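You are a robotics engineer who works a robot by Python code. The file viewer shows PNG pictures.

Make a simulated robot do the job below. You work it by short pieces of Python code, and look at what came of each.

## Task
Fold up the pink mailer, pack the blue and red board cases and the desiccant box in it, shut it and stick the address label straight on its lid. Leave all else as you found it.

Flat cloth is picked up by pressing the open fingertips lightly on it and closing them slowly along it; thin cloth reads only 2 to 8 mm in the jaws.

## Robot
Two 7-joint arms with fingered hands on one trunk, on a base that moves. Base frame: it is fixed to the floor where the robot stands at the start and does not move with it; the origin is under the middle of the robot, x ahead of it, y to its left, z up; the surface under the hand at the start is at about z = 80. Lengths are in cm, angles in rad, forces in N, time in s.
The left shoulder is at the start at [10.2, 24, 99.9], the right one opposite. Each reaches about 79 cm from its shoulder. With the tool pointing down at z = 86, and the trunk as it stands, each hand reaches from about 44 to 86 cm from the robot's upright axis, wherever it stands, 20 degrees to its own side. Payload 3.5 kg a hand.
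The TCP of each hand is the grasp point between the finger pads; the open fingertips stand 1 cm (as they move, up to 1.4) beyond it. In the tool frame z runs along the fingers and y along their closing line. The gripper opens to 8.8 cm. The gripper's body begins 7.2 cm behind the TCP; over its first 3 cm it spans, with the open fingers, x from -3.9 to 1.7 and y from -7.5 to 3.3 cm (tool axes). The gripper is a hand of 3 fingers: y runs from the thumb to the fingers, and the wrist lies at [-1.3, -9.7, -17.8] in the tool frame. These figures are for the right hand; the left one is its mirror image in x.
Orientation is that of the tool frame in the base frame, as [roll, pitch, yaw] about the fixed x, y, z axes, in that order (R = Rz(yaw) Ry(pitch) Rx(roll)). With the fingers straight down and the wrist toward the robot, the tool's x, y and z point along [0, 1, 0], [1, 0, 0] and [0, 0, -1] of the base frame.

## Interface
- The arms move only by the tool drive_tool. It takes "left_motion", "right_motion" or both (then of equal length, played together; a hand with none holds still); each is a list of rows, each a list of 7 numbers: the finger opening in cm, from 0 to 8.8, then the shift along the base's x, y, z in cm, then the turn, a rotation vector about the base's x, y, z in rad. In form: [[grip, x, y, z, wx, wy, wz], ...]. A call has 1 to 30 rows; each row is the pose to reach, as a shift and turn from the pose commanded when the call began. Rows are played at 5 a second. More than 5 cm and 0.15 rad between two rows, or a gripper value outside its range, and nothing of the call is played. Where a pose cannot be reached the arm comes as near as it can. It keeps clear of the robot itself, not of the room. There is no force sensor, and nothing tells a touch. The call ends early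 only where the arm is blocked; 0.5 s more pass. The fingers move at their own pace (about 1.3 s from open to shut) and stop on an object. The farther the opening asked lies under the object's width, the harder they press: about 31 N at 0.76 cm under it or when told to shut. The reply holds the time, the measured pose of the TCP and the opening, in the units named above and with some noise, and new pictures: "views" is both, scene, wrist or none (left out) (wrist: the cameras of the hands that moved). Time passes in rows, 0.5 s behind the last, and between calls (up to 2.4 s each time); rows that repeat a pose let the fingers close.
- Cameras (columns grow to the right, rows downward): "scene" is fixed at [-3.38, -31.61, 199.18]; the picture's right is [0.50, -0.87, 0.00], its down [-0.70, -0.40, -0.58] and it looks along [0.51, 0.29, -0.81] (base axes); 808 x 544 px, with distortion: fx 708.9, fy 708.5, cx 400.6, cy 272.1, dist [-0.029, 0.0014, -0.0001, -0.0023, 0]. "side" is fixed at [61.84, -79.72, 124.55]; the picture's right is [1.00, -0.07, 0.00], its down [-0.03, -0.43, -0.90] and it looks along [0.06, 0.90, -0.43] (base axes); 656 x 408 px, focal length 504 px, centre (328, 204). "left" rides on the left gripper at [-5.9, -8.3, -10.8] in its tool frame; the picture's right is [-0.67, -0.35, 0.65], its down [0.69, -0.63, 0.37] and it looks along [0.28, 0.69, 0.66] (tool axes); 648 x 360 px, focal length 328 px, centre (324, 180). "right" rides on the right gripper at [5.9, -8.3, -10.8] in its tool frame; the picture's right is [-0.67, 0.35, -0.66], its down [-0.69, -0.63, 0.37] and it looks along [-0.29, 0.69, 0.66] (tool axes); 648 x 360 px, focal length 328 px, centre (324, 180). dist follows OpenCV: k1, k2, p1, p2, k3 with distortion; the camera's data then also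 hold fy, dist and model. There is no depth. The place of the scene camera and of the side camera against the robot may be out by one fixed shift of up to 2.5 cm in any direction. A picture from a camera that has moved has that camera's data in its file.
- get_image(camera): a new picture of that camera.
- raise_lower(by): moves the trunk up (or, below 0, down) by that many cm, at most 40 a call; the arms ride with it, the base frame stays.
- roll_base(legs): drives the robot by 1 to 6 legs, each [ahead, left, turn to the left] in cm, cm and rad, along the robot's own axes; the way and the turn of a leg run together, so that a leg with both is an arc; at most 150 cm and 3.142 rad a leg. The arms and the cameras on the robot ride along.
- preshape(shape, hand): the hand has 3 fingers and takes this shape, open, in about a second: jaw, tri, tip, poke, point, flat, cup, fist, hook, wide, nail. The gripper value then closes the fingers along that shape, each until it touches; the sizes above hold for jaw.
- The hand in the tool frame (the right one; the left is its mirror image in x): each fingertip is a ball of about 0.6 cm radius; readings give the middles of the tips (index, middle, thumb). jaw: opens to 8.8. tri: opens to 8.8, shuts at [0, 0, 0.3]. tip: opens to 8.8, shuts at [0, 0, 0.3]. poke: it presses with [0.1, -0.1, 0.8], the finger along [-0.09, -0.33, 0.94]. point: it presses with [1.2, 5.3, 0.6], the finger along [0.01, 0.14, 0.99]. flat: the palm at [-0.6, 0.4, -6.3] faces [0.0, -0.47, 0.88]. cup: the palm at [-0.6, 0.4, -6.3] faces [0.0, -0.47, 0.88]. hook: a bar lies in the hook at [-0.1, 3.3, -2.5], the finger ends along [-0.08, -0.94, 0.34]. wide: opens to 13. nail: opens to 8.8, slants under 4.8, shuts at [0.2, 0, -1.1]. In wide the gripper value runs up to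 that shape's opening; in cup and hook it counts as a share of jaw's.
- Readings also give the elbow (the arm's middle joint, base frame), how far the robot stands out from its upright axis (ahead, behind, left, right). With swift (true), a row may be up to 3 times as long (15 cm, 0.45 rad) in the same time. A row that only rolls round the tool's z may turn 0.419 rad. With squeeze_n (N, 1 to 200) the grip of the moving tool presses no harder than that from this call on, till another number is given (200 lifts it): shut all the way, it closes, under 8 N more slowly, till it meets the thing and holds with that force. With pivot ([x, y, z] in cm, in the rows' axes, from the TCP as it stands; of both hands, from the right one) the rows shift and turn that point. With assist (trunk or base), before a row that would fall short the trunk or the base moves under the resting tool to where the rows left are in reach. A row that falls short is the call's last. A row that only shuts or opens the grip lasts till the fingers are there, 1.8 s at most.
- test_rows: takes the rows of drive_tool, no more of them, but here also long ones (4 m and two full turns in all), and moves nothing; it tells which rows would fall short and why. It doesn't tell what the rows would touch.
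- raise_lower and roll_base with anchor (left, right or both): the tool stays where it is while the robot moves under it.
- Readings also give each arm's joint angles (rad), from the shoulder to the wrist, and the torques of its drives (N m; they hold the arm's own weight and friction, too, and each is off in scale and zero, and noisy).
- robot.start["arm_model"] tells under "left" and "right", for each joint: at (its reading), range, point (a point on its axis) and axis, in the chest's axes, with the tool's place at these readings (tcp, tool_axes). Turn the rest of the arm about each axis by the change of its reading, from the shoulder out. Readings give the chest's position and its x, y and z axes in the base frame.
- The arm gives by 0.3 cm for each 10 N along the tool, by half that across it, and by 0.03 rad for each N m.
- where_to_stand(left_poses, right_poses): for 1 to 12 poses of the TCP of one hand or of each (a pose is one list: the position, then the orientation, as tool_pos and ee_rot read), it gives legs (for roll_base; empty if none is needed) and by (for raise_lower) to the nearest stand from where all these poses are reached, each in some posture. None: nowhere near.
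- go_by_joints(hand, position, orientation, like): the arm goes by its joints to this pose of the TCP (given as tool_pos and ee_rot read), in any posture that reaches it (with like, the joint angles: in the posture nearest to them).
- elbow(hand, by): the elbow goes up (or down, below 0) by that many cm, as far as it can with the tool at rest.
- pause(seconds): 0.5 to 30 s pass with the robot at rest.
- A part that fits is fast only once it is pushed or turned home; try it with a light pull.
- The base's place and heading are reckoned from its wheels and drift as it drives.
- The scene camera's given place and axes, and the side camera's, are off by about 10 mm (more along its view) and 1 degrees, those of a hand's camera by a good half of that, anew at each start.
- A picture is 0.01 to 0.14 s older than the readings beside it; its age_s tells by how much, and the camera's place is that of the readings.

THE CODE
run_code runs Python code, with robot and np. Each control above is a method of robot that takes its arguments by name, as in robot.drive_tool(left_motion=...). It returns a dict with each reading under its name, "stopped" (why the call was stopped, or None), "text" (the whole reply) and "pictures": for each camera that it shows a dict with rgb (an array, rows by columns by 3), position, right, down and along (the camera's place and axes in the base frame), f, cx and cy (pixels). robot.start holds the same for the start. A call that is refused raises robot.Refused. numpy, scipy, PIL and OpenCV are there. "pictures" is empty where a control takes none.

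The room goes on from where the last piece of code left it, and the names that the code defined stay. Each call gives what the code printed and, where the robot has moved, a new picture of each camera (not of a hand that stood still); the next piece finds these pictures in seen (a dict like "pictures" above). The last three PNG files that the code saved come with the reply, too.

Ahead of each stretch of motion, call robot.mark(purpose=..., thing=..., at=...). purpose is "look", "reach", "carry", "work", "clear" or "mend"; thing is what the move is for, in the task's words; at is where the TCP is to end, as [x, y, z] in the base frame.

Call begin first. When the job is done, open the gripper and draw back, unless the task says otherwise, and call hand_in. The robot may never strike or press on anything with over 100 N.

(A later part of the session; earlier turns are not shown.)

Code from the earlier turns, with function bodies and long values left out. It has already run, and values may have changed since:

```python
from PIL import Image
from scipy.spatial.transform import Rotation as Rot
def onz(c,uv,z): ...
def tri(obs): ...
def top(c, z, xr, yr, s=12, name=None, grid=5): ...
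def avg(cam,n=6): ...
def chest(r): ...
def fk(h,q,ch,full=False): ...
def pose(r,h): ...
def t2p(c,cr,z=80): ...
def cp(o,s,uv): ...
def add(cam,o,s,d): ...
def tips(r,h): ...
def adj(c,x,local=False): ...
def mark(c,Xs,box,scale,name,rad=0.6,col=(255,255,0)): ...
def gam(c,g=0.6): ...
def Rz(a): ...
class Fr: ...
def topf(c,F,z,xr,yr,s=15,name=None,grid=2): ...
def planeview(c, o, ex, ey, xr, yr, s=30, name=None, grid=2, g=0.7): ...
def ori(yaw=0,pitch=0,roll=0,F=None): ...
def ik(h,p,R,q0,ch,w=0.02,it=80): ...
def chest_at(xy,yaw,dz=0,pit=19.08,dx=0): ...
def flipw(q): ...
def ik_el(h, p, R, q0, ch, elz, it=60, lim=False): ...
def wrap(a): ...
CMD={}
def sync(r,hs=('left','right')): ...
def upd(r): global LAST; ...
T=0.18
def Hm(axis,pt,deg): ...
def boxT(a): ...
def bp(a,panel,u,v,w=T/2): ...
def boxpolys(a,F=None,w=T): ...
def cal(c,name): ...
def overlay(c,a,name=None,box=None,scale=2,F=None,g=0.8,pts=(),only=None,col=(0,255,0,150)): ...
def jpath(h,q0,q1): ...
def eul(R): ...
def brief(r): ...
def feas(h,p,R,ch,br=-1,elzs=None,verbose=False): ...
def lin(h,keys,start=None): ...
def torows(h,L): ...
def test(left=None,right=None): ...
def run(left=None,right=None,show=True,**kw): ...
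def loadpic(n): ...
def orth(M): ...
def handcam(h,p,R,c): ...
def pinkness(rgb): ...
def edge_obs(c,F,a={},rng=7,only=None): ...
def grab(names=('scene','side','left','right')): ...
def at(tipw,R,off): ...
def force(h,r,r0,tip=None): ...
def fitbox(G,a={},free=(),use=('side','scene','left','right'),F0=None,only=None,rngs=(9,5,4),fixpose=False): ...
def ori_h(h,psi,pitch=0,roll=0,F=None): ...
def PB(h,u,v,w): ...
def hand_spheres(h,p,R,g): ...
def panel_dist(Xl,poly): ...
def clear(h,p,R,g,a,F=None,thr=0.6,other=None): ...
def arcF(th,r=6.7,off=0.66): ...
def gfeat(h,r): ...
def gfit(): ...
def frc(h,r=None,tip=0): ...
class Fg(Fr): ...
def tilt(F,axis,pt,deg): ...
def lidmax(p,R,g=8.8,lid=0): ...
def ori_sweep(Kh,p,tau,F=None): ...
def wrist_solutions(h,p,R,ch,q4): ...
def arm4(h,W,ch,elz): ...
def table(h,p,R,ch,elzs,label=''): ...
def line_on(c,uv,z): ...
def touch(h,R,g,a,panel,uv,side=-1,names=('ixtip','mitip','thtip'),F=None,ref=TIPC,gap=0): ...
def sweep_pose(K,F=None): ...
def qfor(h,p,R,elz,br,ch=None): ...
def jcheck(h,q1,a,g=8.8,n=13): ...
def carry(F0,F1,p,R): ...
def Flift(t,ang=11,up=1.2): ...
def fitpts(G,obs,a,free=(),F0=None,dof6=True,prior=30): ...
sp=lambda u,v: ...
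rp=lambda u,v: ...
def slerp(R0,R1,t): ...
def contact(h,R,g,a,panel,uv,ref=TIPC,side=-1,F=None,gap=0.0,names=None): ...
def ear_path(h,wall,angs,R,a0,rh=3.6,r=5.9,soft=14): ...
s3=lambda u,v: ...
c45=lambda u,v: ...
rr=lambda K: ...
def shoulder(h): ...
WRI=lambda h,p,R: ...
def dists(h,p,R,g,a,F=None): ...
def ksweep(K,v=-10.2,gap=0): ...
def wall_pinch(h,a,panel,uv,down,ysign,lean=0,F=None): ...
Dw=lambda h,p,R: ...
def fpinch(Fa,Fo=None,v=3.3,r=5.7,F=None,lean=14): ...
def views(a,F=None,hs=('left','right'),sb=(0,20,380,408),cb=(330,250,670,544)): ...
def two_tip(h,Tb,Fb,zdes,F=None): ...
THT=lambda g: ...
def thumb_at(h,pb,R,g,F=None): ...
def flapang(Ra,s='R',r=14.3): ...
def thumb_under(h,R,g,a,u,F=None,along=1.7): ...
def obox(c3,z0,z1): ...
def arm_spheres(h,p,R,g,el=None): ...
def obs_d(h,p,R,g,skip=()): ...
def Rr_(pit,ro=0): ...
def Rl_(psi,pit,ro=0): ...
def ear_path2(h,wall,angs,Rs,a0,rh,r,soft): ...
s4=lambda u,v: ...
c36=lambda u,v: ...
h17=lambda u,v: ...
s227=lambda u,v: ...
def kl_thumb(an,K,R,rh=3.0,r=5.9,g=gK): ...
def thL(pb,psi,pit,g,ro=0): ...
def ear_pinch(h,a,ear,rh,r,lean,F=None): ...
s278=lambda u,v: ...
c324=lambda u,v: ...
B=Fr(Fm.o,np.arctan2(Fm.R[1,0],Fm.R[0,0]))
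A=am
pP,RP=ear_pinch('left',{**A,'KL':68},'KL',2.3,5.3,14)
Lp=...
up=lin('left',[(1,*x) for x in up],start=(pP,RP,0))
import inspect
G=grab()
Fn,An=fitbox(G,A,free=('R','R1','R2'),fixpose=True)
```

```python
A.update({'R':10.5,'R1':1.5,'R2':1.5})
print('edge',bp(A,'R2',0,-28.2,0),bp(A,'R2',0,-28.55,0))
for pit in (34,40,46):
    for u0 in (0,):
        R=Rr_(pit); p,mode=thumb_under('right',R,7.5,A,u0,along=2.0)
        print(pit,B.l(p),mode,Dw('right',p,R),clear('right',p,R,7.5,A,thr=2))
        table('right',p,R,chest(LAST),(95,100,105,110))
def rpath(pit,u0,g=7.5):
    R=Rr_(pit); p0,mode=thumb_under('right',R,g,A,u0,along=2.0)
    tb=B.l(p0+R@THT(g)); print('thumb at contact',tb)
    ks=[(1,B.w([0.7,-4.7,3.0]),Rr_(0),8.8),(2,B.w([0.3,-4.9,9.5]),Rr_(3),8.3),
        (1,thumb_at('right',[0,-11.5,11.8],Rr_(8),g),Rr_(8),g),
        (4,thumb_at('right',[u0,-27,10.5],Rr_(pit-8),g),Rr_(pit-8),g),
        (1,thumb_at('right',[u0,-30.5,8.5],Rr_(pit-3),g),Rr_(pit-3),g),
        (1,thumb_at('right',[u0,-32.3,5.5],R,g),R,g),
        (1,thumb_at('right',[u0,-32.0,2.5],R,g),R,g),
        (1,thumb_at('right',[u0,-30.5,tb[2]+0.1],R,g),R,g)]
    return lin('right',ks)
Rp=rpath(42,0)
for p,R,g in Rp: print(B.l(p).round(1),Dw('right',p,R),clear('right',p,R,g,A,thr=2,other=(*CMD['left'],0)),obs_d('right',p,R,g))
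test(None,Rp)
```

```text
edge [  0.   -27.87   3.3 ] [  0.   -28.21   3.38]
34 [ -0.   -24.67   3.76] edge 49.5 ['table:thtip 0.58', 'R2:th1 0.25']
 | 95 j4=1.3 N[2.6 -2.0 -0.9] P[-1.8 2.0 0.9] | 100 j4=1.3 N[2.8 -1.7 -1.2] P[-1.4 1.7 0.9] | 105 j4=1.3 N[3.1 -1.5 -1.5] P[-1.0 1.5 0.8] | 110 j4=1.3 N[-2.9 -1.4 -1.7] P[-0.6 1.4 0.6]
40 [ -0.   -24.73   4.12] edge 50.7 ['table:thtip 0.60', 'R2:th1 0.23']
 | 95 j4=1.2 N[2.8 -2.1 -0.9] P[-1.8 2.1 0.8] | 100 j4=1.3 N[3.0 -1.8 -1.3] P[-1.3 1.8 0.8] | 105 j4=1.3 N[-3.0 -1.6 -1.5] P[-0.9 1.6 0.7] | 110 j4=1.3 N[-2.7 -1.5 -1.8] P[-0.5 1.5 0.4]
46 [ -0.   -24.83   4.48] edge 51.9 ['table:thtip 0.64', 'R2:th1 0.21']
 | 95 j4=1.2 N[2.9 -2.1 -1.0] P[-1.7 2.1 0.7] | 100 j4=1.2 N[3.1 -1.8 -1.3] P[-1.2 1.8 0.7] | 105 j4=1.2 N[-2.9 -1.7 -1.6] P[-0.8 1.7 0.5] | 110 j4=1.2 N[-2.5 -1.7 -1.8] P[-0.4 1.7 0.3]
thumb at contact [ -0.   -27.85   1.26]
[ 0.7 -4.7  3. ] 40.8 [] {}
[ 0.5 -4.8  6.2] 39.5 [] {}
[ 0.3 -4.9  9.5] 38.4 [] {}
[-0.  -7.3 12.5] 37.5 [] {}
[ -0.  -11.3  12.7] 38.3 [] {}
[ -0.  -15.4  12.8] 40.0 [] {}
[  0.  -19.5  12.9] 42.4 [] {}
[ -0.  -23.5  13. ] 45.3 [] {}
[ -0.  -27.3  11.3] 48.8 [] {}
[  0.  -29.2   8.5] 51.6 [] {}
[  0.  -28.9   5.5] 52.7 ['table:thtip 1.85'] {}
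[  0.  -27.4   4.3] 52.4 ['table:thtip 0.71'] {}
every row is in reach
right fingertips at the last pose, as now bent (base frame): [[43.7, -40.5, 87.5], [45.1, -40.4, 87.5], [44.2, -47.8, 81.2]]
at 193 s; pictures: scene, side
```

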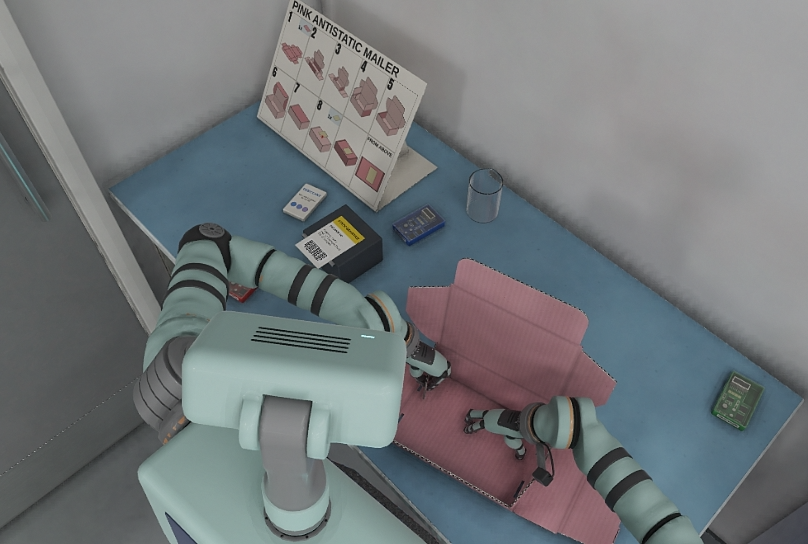

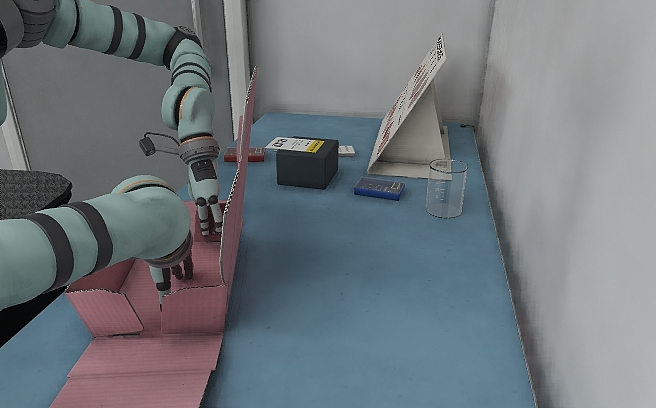

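```python
robot.mark(purpose='reach',thing='right side flap of the pink mailer',at=[float(x) for x in Rp[-1][0]])
r=run(None,Rp)
print(frc('left',tip=None),frc('right',tip=None))
G=grab()
Fn,An=fitbox(G,A,free=('F','K','lid','KR','FR','R','R2'))
views(An,Fn)
```

```text
NOTE ["right joints allow a turn about the tool's z of: [1.745, -4.363]", 'stopped in row 12 (right hand): the arm was blocked; the commanded pose is now the measured one']
STOPPED stopped in row 12 (right hand): the arm was blocked; the commanded pose is now the measured one
t 195.7 stopped stopped in row 12 (right hand): the arm was blocked; the commanded pose is now the measured one
left jaw tcp [ 3.39 10.08  3.42] err(B) [0.04 0.02 0.31] rot [ 0.04 -0.41  0.32] open 0.02
   tips [[3.0, 9.69, 3.11], [4.45, 10.06, 3.21], [3.25, 10.68, 3.25]] tool [[-0.52, 0.22, 0.29], [0.97, 0.42, 0.22], [0.09, -0.61, 0.19]]
   q [0.951, 1.045, -1.194, 2.149, 1.152, -0.986, 0.63] tau [8.17, 3.99, 4.8, 2.19, 0.23, 0.35, 0.07] elb [39.37, 29.48, 107.18]
right jaw tcp [ -0.02 -29.05   6.97] err(B) [-0.02 -1.64  2.63] rot [ 0.43 -0.11  0.29] open 7.61
   tips [[-0.52, -25.78, 9.29], [0.89, -25.72, 9.66], [-0.02, -32.18, 3.83]] tool [[0.48, 3.98, 0.49], [-0.93, 4.27, 0.26], [0.02, -4.43, 0.21]]
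   q [0.668, 1.105, -0.81, 1.183, -1.031, 1.85, 0.62] tau [9.53, 9.4, 5.36, 0.37, 0.42, 0.33, 0.06] elb [18.91, -61.34, 105.06]
[0.64 1.47 3.8 ] [ 1.1  -0.27  0.19]
n 127 rms 0.74 shift [ 0.   -0.11 -0.24] {'F': 70.6, 'K': 77.2, 'lid': 2.8, 'KR': 79.4, 'FR': 76.1, 'R': 10.4, 'R2': -0.2}
at 196 s; pictures: scene, right, side, s.png, c.png, h.png
```

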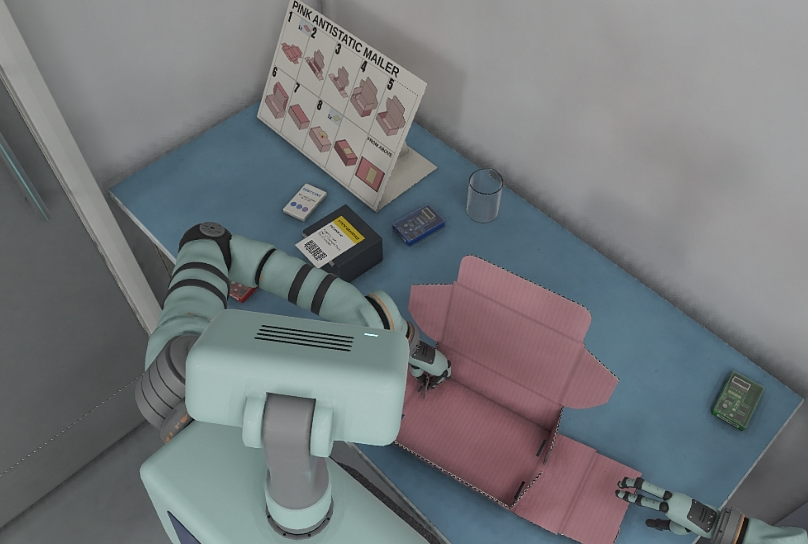

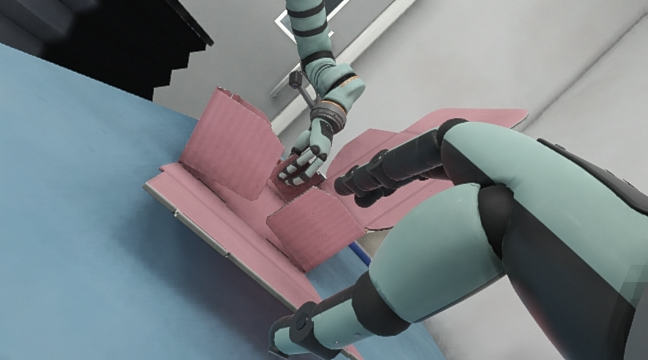

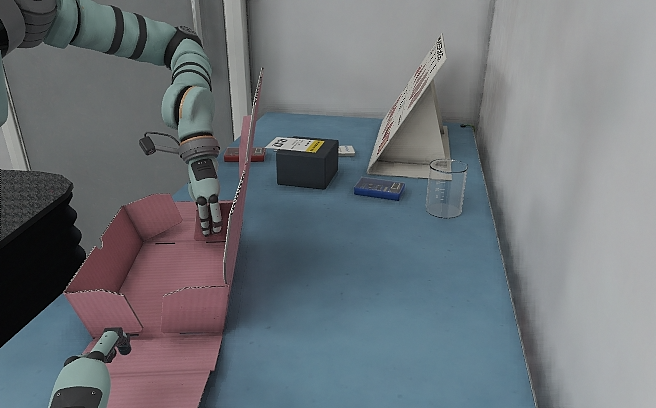

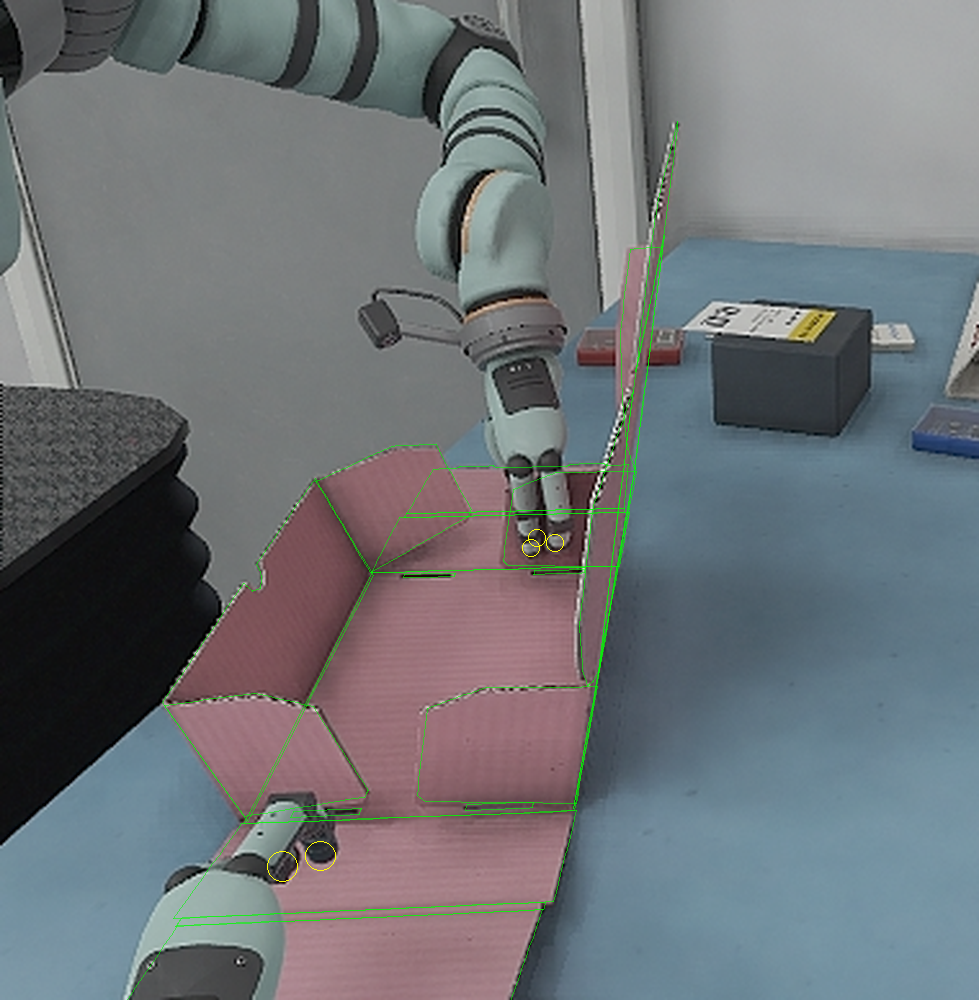

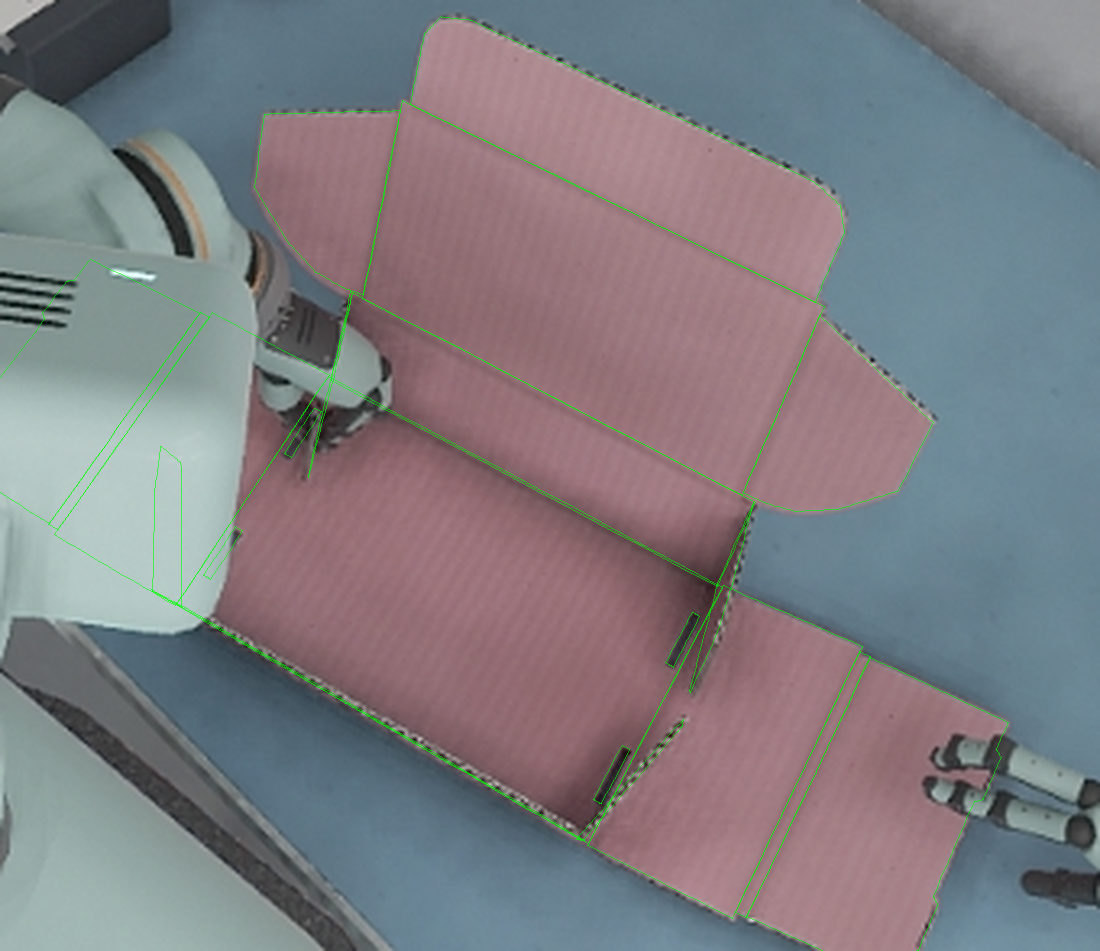

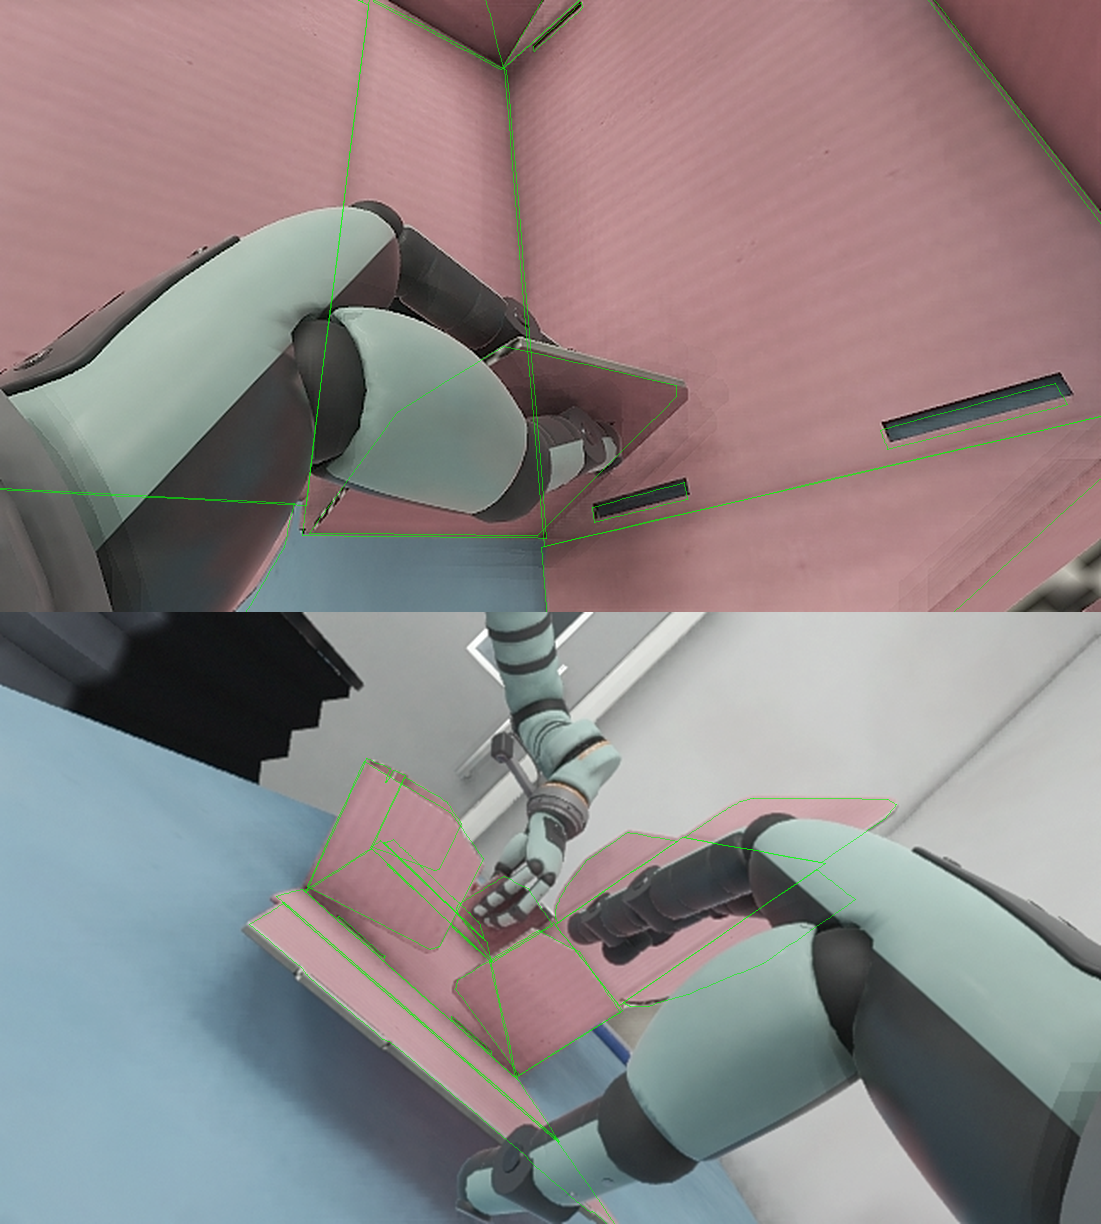

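```python
print(r['text'])
im=Image.fromarray(G['scene']['rgb']).crop((600,380,808,544)).resize((1248,984),Image.LANCZOS); im.save('c.png')
im=Image.fromarray(robot.start['pictures']['scene']['rgb']); im=im.resize((1212,816),Image.LANCZOS); im.save('s.png')
p,R,pts,axs=fk('right',LAST['right_joint angles'],chest(LAST),True); print(pts, B.l(pts))
for uv in ((803,400),(703,544),(728,500)): print(onz(G['scene'],uv,80))
```

```text
time_s: 195.7
left_tool_pos: [47.99, -6.9, 83.53]
left_ee_rot: [-3.111, -0.023, 0.378]
left_opening: 0.02
left_shape: jaw
left_fingertips: [[-0.52, 0.22, 0.29], [0.97, 0.42, 0.22], [0.09, -0.61, 0.19]]
left_joint angles: [0.951, 1.045, -1.194, 2.149, 1.152, -0.986, 0.63]
left_joint torques: [8.17, 3.99, 4.8, 2.19, 0.23, 0.35, 0.07]
left_elbow: [39.37, 29.48, 107.18]
right_tool_pos: [44.2, -45.99, 87.08]
right_ee_rot: [2.401, 0.002, 3.137]
right_opening: 7.61
right_shape: jaw
right_fingertips: [[0.48, 3.98, 0.49], [-0.93, 4.27, 0.26], [0.02, -4.43, 0.21]]
right_joint angles: [0.668, 1.105, -0.81, 1.183, -1.031, 1.85, 0.62]
right_joint torques: [9.53, 9.4, 5.36, 0.37, 0.42, 0.33, 0.06]
right_elbow: [18.91, -61.34, 105.06]
right joints allow a turn about the tool's z of: [1.745, -4.363]
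trunk travel left (down, up): [-24.0, 21.5]
robot x, y, heading: [7.39, -10.87, -0.168]
stands out: [53.0, 25.9, 51.4, 55.1]
chest position: [7.97, -10.88, 116.38]
chest axes: [[0.9783, -0.1648, -0.1253], [0.1662, 0.9861, 0.0005], [0.1235, -0.0213, 0.9921]]
stopped in row 12 (right hand): the arm was blocked; the commanded pose is now the measured one
[[  8.61 -28.7  115.92]
 [  8.77 -35.44 116.15]
 [ 10.97 -43.58 112.91]
 [ 18.71 -61.6  104.67]
 [ 26.91 -64.62 100.74]
 [ 45.09 -65.15  93.86]
 [ 45.12 -59.75  92.85]] [[-35.78 -12.11  35.81]
 [-35.55 -18.85  36.04]
 [-33.27 -26.96  32.8 ]
 [-25.36 -44.91  24.56]
 [-17.13 -47.85  20.63]
 [  1.06 -48.2   13.75]
 [  1.03 -42.8   12.74]]
[ 80.93 -66.09  80.  ]
[ 47.04 -57.96  80.  ]
[ 56.07 -59.41  80.  ]
at 196 s; pictures: c.png, s.png
```

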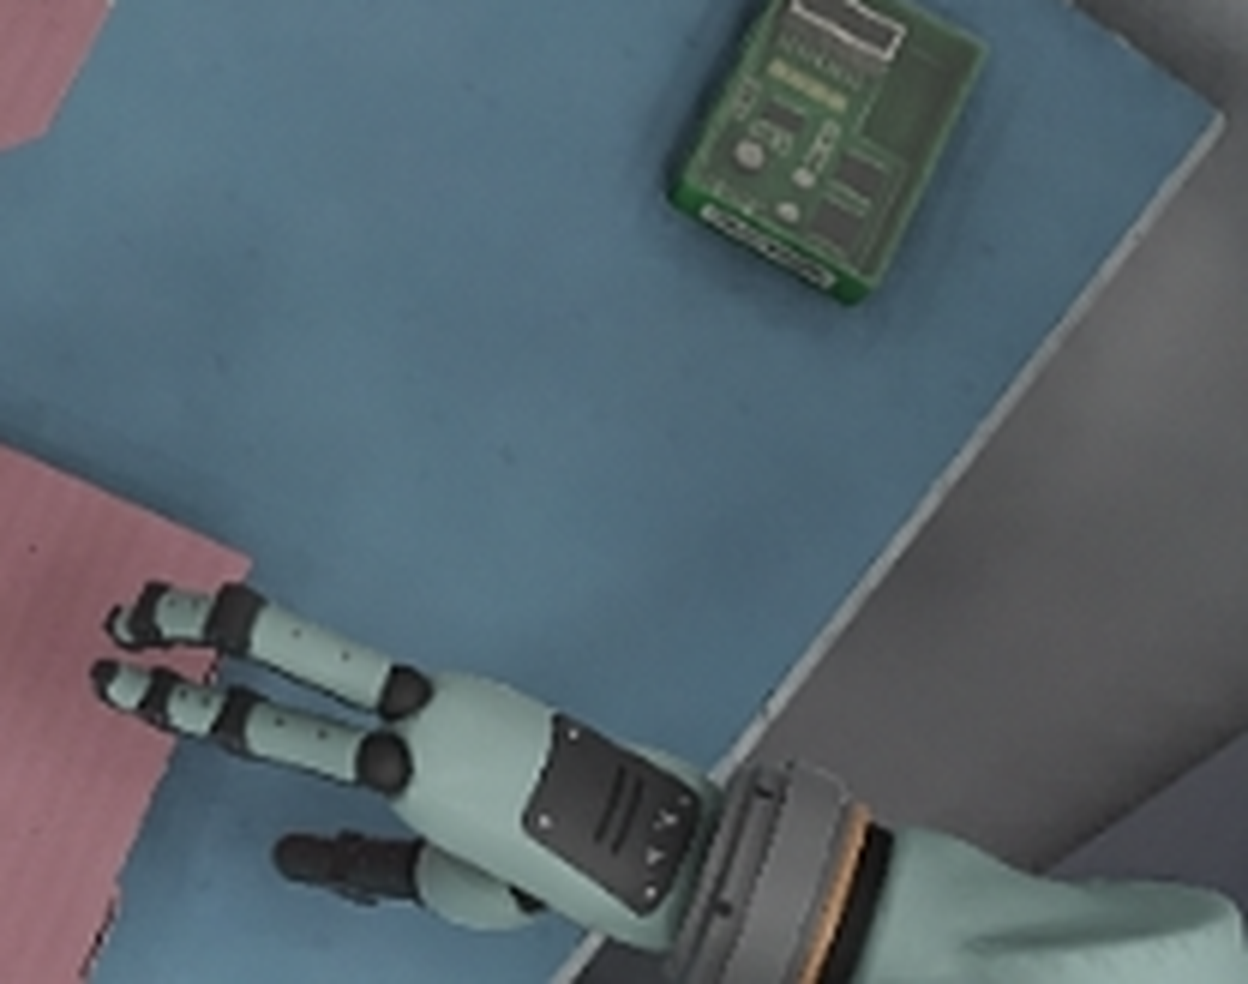

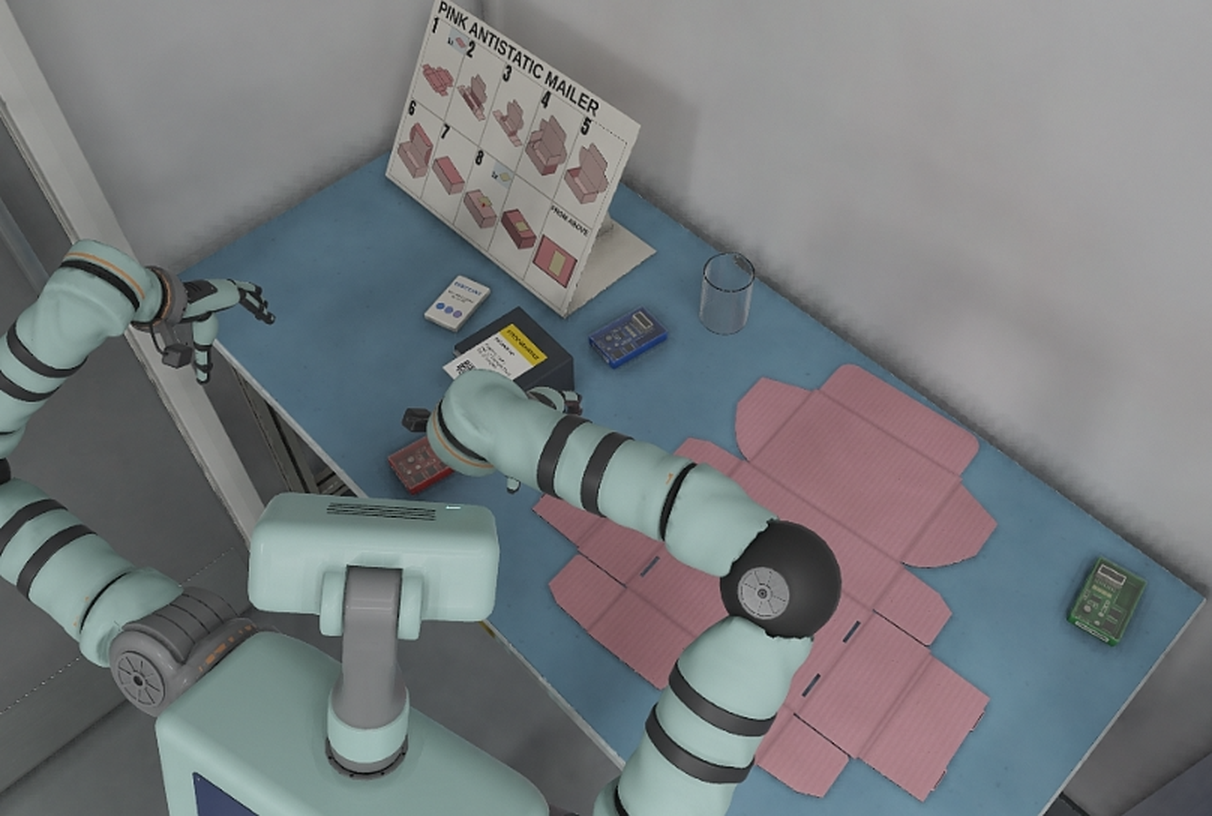

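```python
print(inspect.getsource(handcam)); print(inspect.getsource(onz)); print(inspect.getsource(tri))
c188=handcam('left',B.w([6.64,14.26,5.3]),RP,robot.get_image(camera='left')['pictures']['left'])
def rayd(c,uv):
    d=np.array(c['along'])+np.array(c['right'])*(uv[0]-c['cx'])/c['f']+np.array(c['down'])*(uv[1]-c['cy'])/c['f']; return d/np.linalg.norm(d)
print(c188['position'])
for uv in ((71,143),(150,78),(100,152),(240,103),(215,116),(160,72),(60,140)):
    d=rayd(c188,uv); print(uv,d.round(3),[ (c188['position']+d*(y-c188['position'][1])/d[1]).round(0).tolist() for y in (-70,-90,-120)])
for uv in ((775,524),(808,502),(706,537)):
    print(uv,[onz(G['scene'],uv,z).round(0).tolist() for z in (0,40,80,100,120)])
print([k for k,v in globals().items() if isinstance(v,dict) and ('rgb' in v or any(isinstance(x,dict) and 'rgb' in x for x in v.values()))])
```

```text
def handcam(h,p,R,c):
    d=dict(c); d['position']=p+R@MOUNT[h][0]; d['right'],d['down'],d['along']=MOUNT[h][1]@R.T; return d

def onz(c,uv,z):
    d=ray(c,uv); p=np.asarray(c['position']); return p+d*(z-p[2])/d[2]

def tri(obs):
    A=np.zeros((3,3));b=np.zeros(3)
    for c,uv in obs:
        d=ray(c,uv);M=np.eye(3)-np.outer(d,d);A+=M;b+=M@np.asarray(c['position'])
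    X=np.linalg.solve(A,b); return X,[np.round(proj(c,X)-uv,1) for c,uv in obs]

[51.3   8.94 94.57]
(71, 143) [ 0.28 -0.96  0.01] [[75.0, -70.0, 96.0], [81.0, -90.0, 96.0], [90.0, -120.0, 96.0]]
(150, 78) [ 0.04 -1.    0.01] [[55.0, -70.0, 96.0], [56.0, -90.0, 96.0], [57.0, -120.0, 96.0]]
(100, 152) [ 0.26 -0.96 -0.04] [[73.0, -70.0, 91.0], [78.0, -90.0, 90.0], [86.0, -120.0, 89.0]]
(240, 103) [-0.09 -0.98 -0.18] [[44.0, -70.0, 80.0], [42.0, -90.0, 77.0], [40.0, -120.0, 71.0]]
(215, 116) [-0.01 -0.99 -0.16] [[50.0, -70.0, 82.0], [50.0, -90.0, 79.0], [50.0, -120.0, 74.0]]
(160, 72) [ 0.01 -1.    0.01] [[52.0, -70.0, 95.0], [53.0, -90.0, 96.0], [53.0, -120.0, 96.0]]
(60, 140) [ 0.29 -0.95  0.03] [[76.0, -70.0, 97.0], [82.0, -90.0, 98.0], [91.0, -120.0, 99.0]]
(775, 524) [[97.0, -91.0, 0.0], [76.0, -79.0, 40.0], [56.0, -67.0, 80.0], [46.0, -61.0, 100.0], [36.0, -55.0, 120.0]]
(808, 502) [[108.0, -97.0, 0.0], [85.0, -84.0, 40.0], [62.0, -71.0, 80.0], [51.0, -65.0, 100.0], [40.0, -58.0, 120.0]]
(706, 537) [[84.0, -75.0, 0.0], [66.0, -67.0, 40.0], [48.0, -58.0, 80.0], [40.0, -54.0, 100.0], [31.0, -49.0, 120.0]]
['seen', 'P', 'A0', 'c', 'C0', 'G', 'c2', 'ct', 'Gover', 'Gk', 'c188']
at 196 s; pictures: none, as the robot has not moved
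```

```python
sync(LAST); B=Fn; A.update({k:An[k] for k in('F','K','lid','KR','FR')}); A.update({'R':10.4,'R1':0.5,'R2':0.5})
CABP=np.array([78,-80.]); CABN=np.array([0.233,0.972])
def cab(p,R,elz=105):
    q=qfor('right',p,R,elz,1); _,_,pts,_=fk('right',q,chest(LAST),True)
    X=np.array([pts[3]*(1-t)+pts[4]*t for t in(0,.5)]+[pts[4]*(1-t)+pts[5]*t for t in np.linspace(0,1,6)])
    return round(float(np.hypot(np.maximum((X[:,:2]-CABP)@CABN,0),np.maximum(X[:,2]-96,0)).min()),1)
print('now',cab(*CMD['right']))
def kturn(p,R,deg,rot=None):
    M=Rot.from_rotvec(B.R@np.array([0,-1,0])*np.radians(deg)).as_matrix(); h=B.w([8.05,0,T/2]); t=p+R@np.array([0,0,0.3])
    M2=M if rot is None else Rot.from_rotvec(B.R@np.array([0,-1,0])*np.radians(rot)).as_matrix()
    R2=M2@R; return h+M@(t-h)-R2@np.array([0,0,0.3]),R2
pL0,RL0=CMD['left']; K0=A['K']
g=7.5; R36=Rr_(37)
Rp=lin('right',[(1,thumb_at('right',[0,-31.2,2.9],Rr_(39),g),Rr_(39),g),(1,thumb_at('right',[0,-30.0,1.6],R36,g),R36,g),(1,thumb_at('right',[0,-28.7,1.25],R36,g),R36,g)])
aa=[A]*3
for Ra in (11,15,21,29,38,48,58,68,78,87):
    a={**A,**flapang(Ra),'K':83}
    a['R1']=max(a['R1']-6,0.5); a['R2']=max(a['R2']-6,0.5)
    pit=np.interp(Ra,[10,50,90],[37,37,30]); R=Rr_(pit)
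    p,mode=thumb_under('right',R,g,a,0,along=2.1); Rp.append((p,R,g)); aa.append(a)
Ks=[79,81,83]+[83]*10
Lp=[(*kturn(pL0,RL0,k-K0),0) for k in Ks]
for (p,R,g_),a,l in zip(Rp,aa,Lp):
    print(round(a['R']),B.l(p).round(1),B.l(p+R@THT(g)).round(1),'cab',cab(p,R),Dw('right',p,R),clear('right',p,R,g,a,thr=1.0,other=l),'|',clear('left',*l,a,thr=0.8))
test(Lp,Rp)
```

```text
now 5.1
10 [ -0.  -28.    5.7] [ -0.  -31.2   2.9] cab 5.6 51.3 [] | ['KL:thtip -0.14']
10 [  0.  -26.7   4.3] [  0.  -30.    1.6] cab 6.0 50.9 ['table:thtip 0.95'] | ['KL:thtip -0.13']
10 [ -0.  -25.4   4. ] [ -0.  -28.7   1.2] cab 6.4 50.4 ['table:thtip 0.60', 'R2:th0 0.69'] | ['KL:thtip -0.11']
11 [  0.  -24.7   3.7] [  0. -28.   1.] cab 6.6 50.2 ['table:thtip 0.36', 'R2:th1 0.25'] | ['KL:thtip -0.16']
15 [  0.  -24.4   4.9] [ -0.  -27.7   2.2] cab 6.7 49.5 ['R2:th1 0.23'] | ['KL:thtip -0.16']
21 [  0.  -23.7   6.9] [  0.  -27.    4.2] cab 7.1 48.2 ['R2:th1 0.20'] | ['KL:thtip -0.16']
29 [  0.  -22.6   9.1] [  0.  -25.9   6.4] cab 7.8 46.7 ['R2:th1 0.16'] | ['KL:thtip -0.16']
38 [  0.  -20.9  11.3] [  0.  -24.2   8.6] cab 8.6 45.1 ['R2:th1 0.11'] | ['KL:thtip -0.16']
48 [  0.  -18.7  13.4] [ -0.  -22.   10.7] cab 9.5 43.4 ['R2:th1 0.04'] | ['KL:thtip -0.16']
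58 [  0.  -16.1  15. ] [  0.  -19.5  12.3] cab 9.8 41.7 ['R2:th1 -0.01'] | ['KL:thtip -0.16']
68 [ -0.  -13.6  16. ] [ -0.  -17.1  13.4] cab 10.1 40.3 ['R2:thtip 0.01'] | ['KL:thtip -0.16']
78 [ -0.  -11.   16.5] [ -0.  -14.5  14.1] cab 10.5 39.2 ['R2:thtip 0.01'] | ['KL:thtip -0.16']
87 [ 0.  -8.5 16.6] [  0.  -12.1  14.2] cab 11.1 38.4 ['R2:thtip 0.01'] | ['KL:thtip -0.16']
every row is in reach
left fingertips at the last pose, as now bent (base frame): [[47.3, -7.3, 82.5], [48.6, -6.9, 82.8], [47.5, -6.3, 82.7]]
right fingertips at the last pose, as now bent (base frame): [[44.0, -21.7, 98.2], [45.4, -21.6, 98.6], [44.4, -29.1, 94.2]]
at 196 s; pictures: scene, side
```

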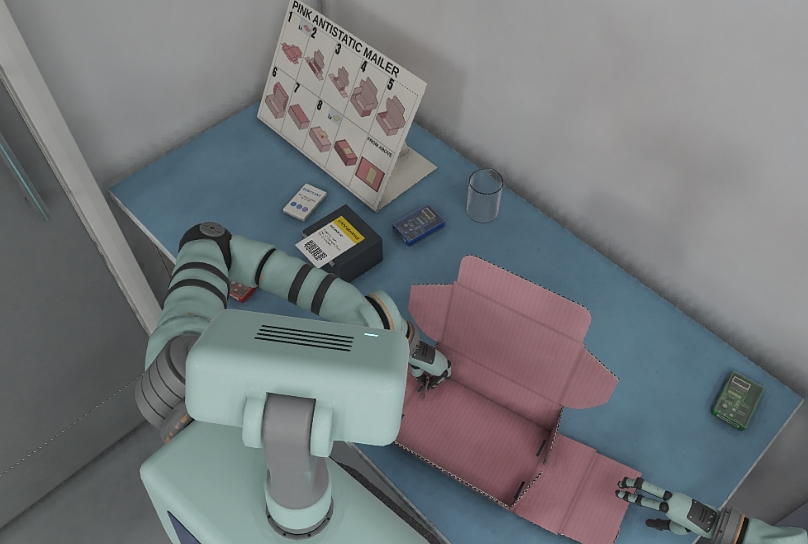

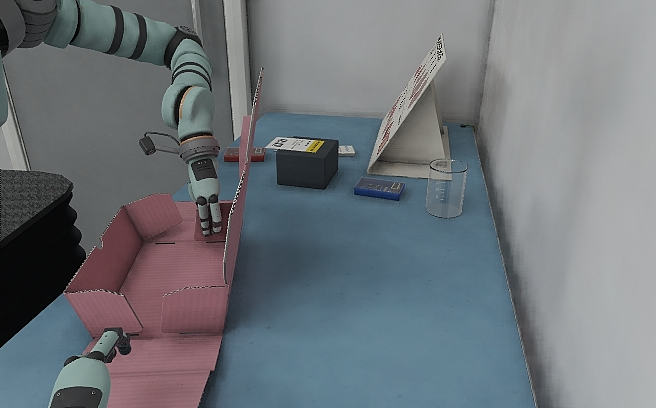

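```python
Rp[3]=(Rp[3][0]+B.R@np.array([0,0.1,0.3]),Rp[3][1],g)
for i in range(4,9): Rp[i]=(Rp[i][0]+B.R@np.array([0,0.15,0]),Rp[i][1],g)
robot.mark(purpose='work',thing='right side flap of the pink mailer',at=[float(x) for x in Rp[-1][0]])
r=run(Lp,Rp)
print(frc('left',tip=None),frc('right',tip=2))
G=grab()
Fn,An=fitbox(G,aa[-1],free=('F','K','lid','R','R1','R2'))
views(An,Fn)
```

```text
NOTE ["left joints allow a turn about the tool's z of: [3.142, -2.094]", "right joints allow a turn about the tool's z of: [0.524, -6.283]"]
t 198.9 stopped None
left jaw tcp [ 3.09 10.08  2.92] err(B) [ 0.05 -0.12 -0.01] rot [-0.39 -0.   -0.14] open 0.02
   tips [[2.72, 9.69, 2.58], [4.08, 10.08, 2.77], [2.96, 10.69, 2.73]] tool [[-0.52, 0.22, 0.29], [0.89, 0.38, 0.26], [0.09, -0.61, 0.19]]
   q [0.881, 1.031, -1.176, 2.201, 0.965, -1.016, 0.696] tau [7.37, 4.79, 4.68, 2.23, 0.2, 0.4, 0.02] elb [38.75, 30.06, 105.41]
right jaw tcp [ 0.14 -8.39 16.65] err(B) [0.14 0.12 0.09] rot [0.05 0.11 0.25] open 7.62
   tips [[-0.35, -4.72, 18.25], [1.06, -4.58, 18.6], [0.13, -12.17, 14.21]] tool [[0.48, 3.98, 0.49], [-0.93, 4.27, 0.26], [0.02, -4.49, 0.18]]
   q [0.883, 1.091, -0.843, 1.937, -1.115, 1.018, 1.682] tau [9.76, 6.33, 7.09, 1.28, 0.64, -0.13, -0.04] elb [22.77, -60.89, 107.48]
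[-0.46  1.12  3.54] [ 0.21 -0.32 -1.88]
n 120 rms 1.07 shift [-0.18  0.21  0.16] {'F': 71.9, 'K': 83.7, 'lid': 2.2, 'R': 82.4, 'R1': 6.6, 'R2': 5.4}
at 199 s; pictures: scene, right, left, side, s.png, c.png, h.png
```

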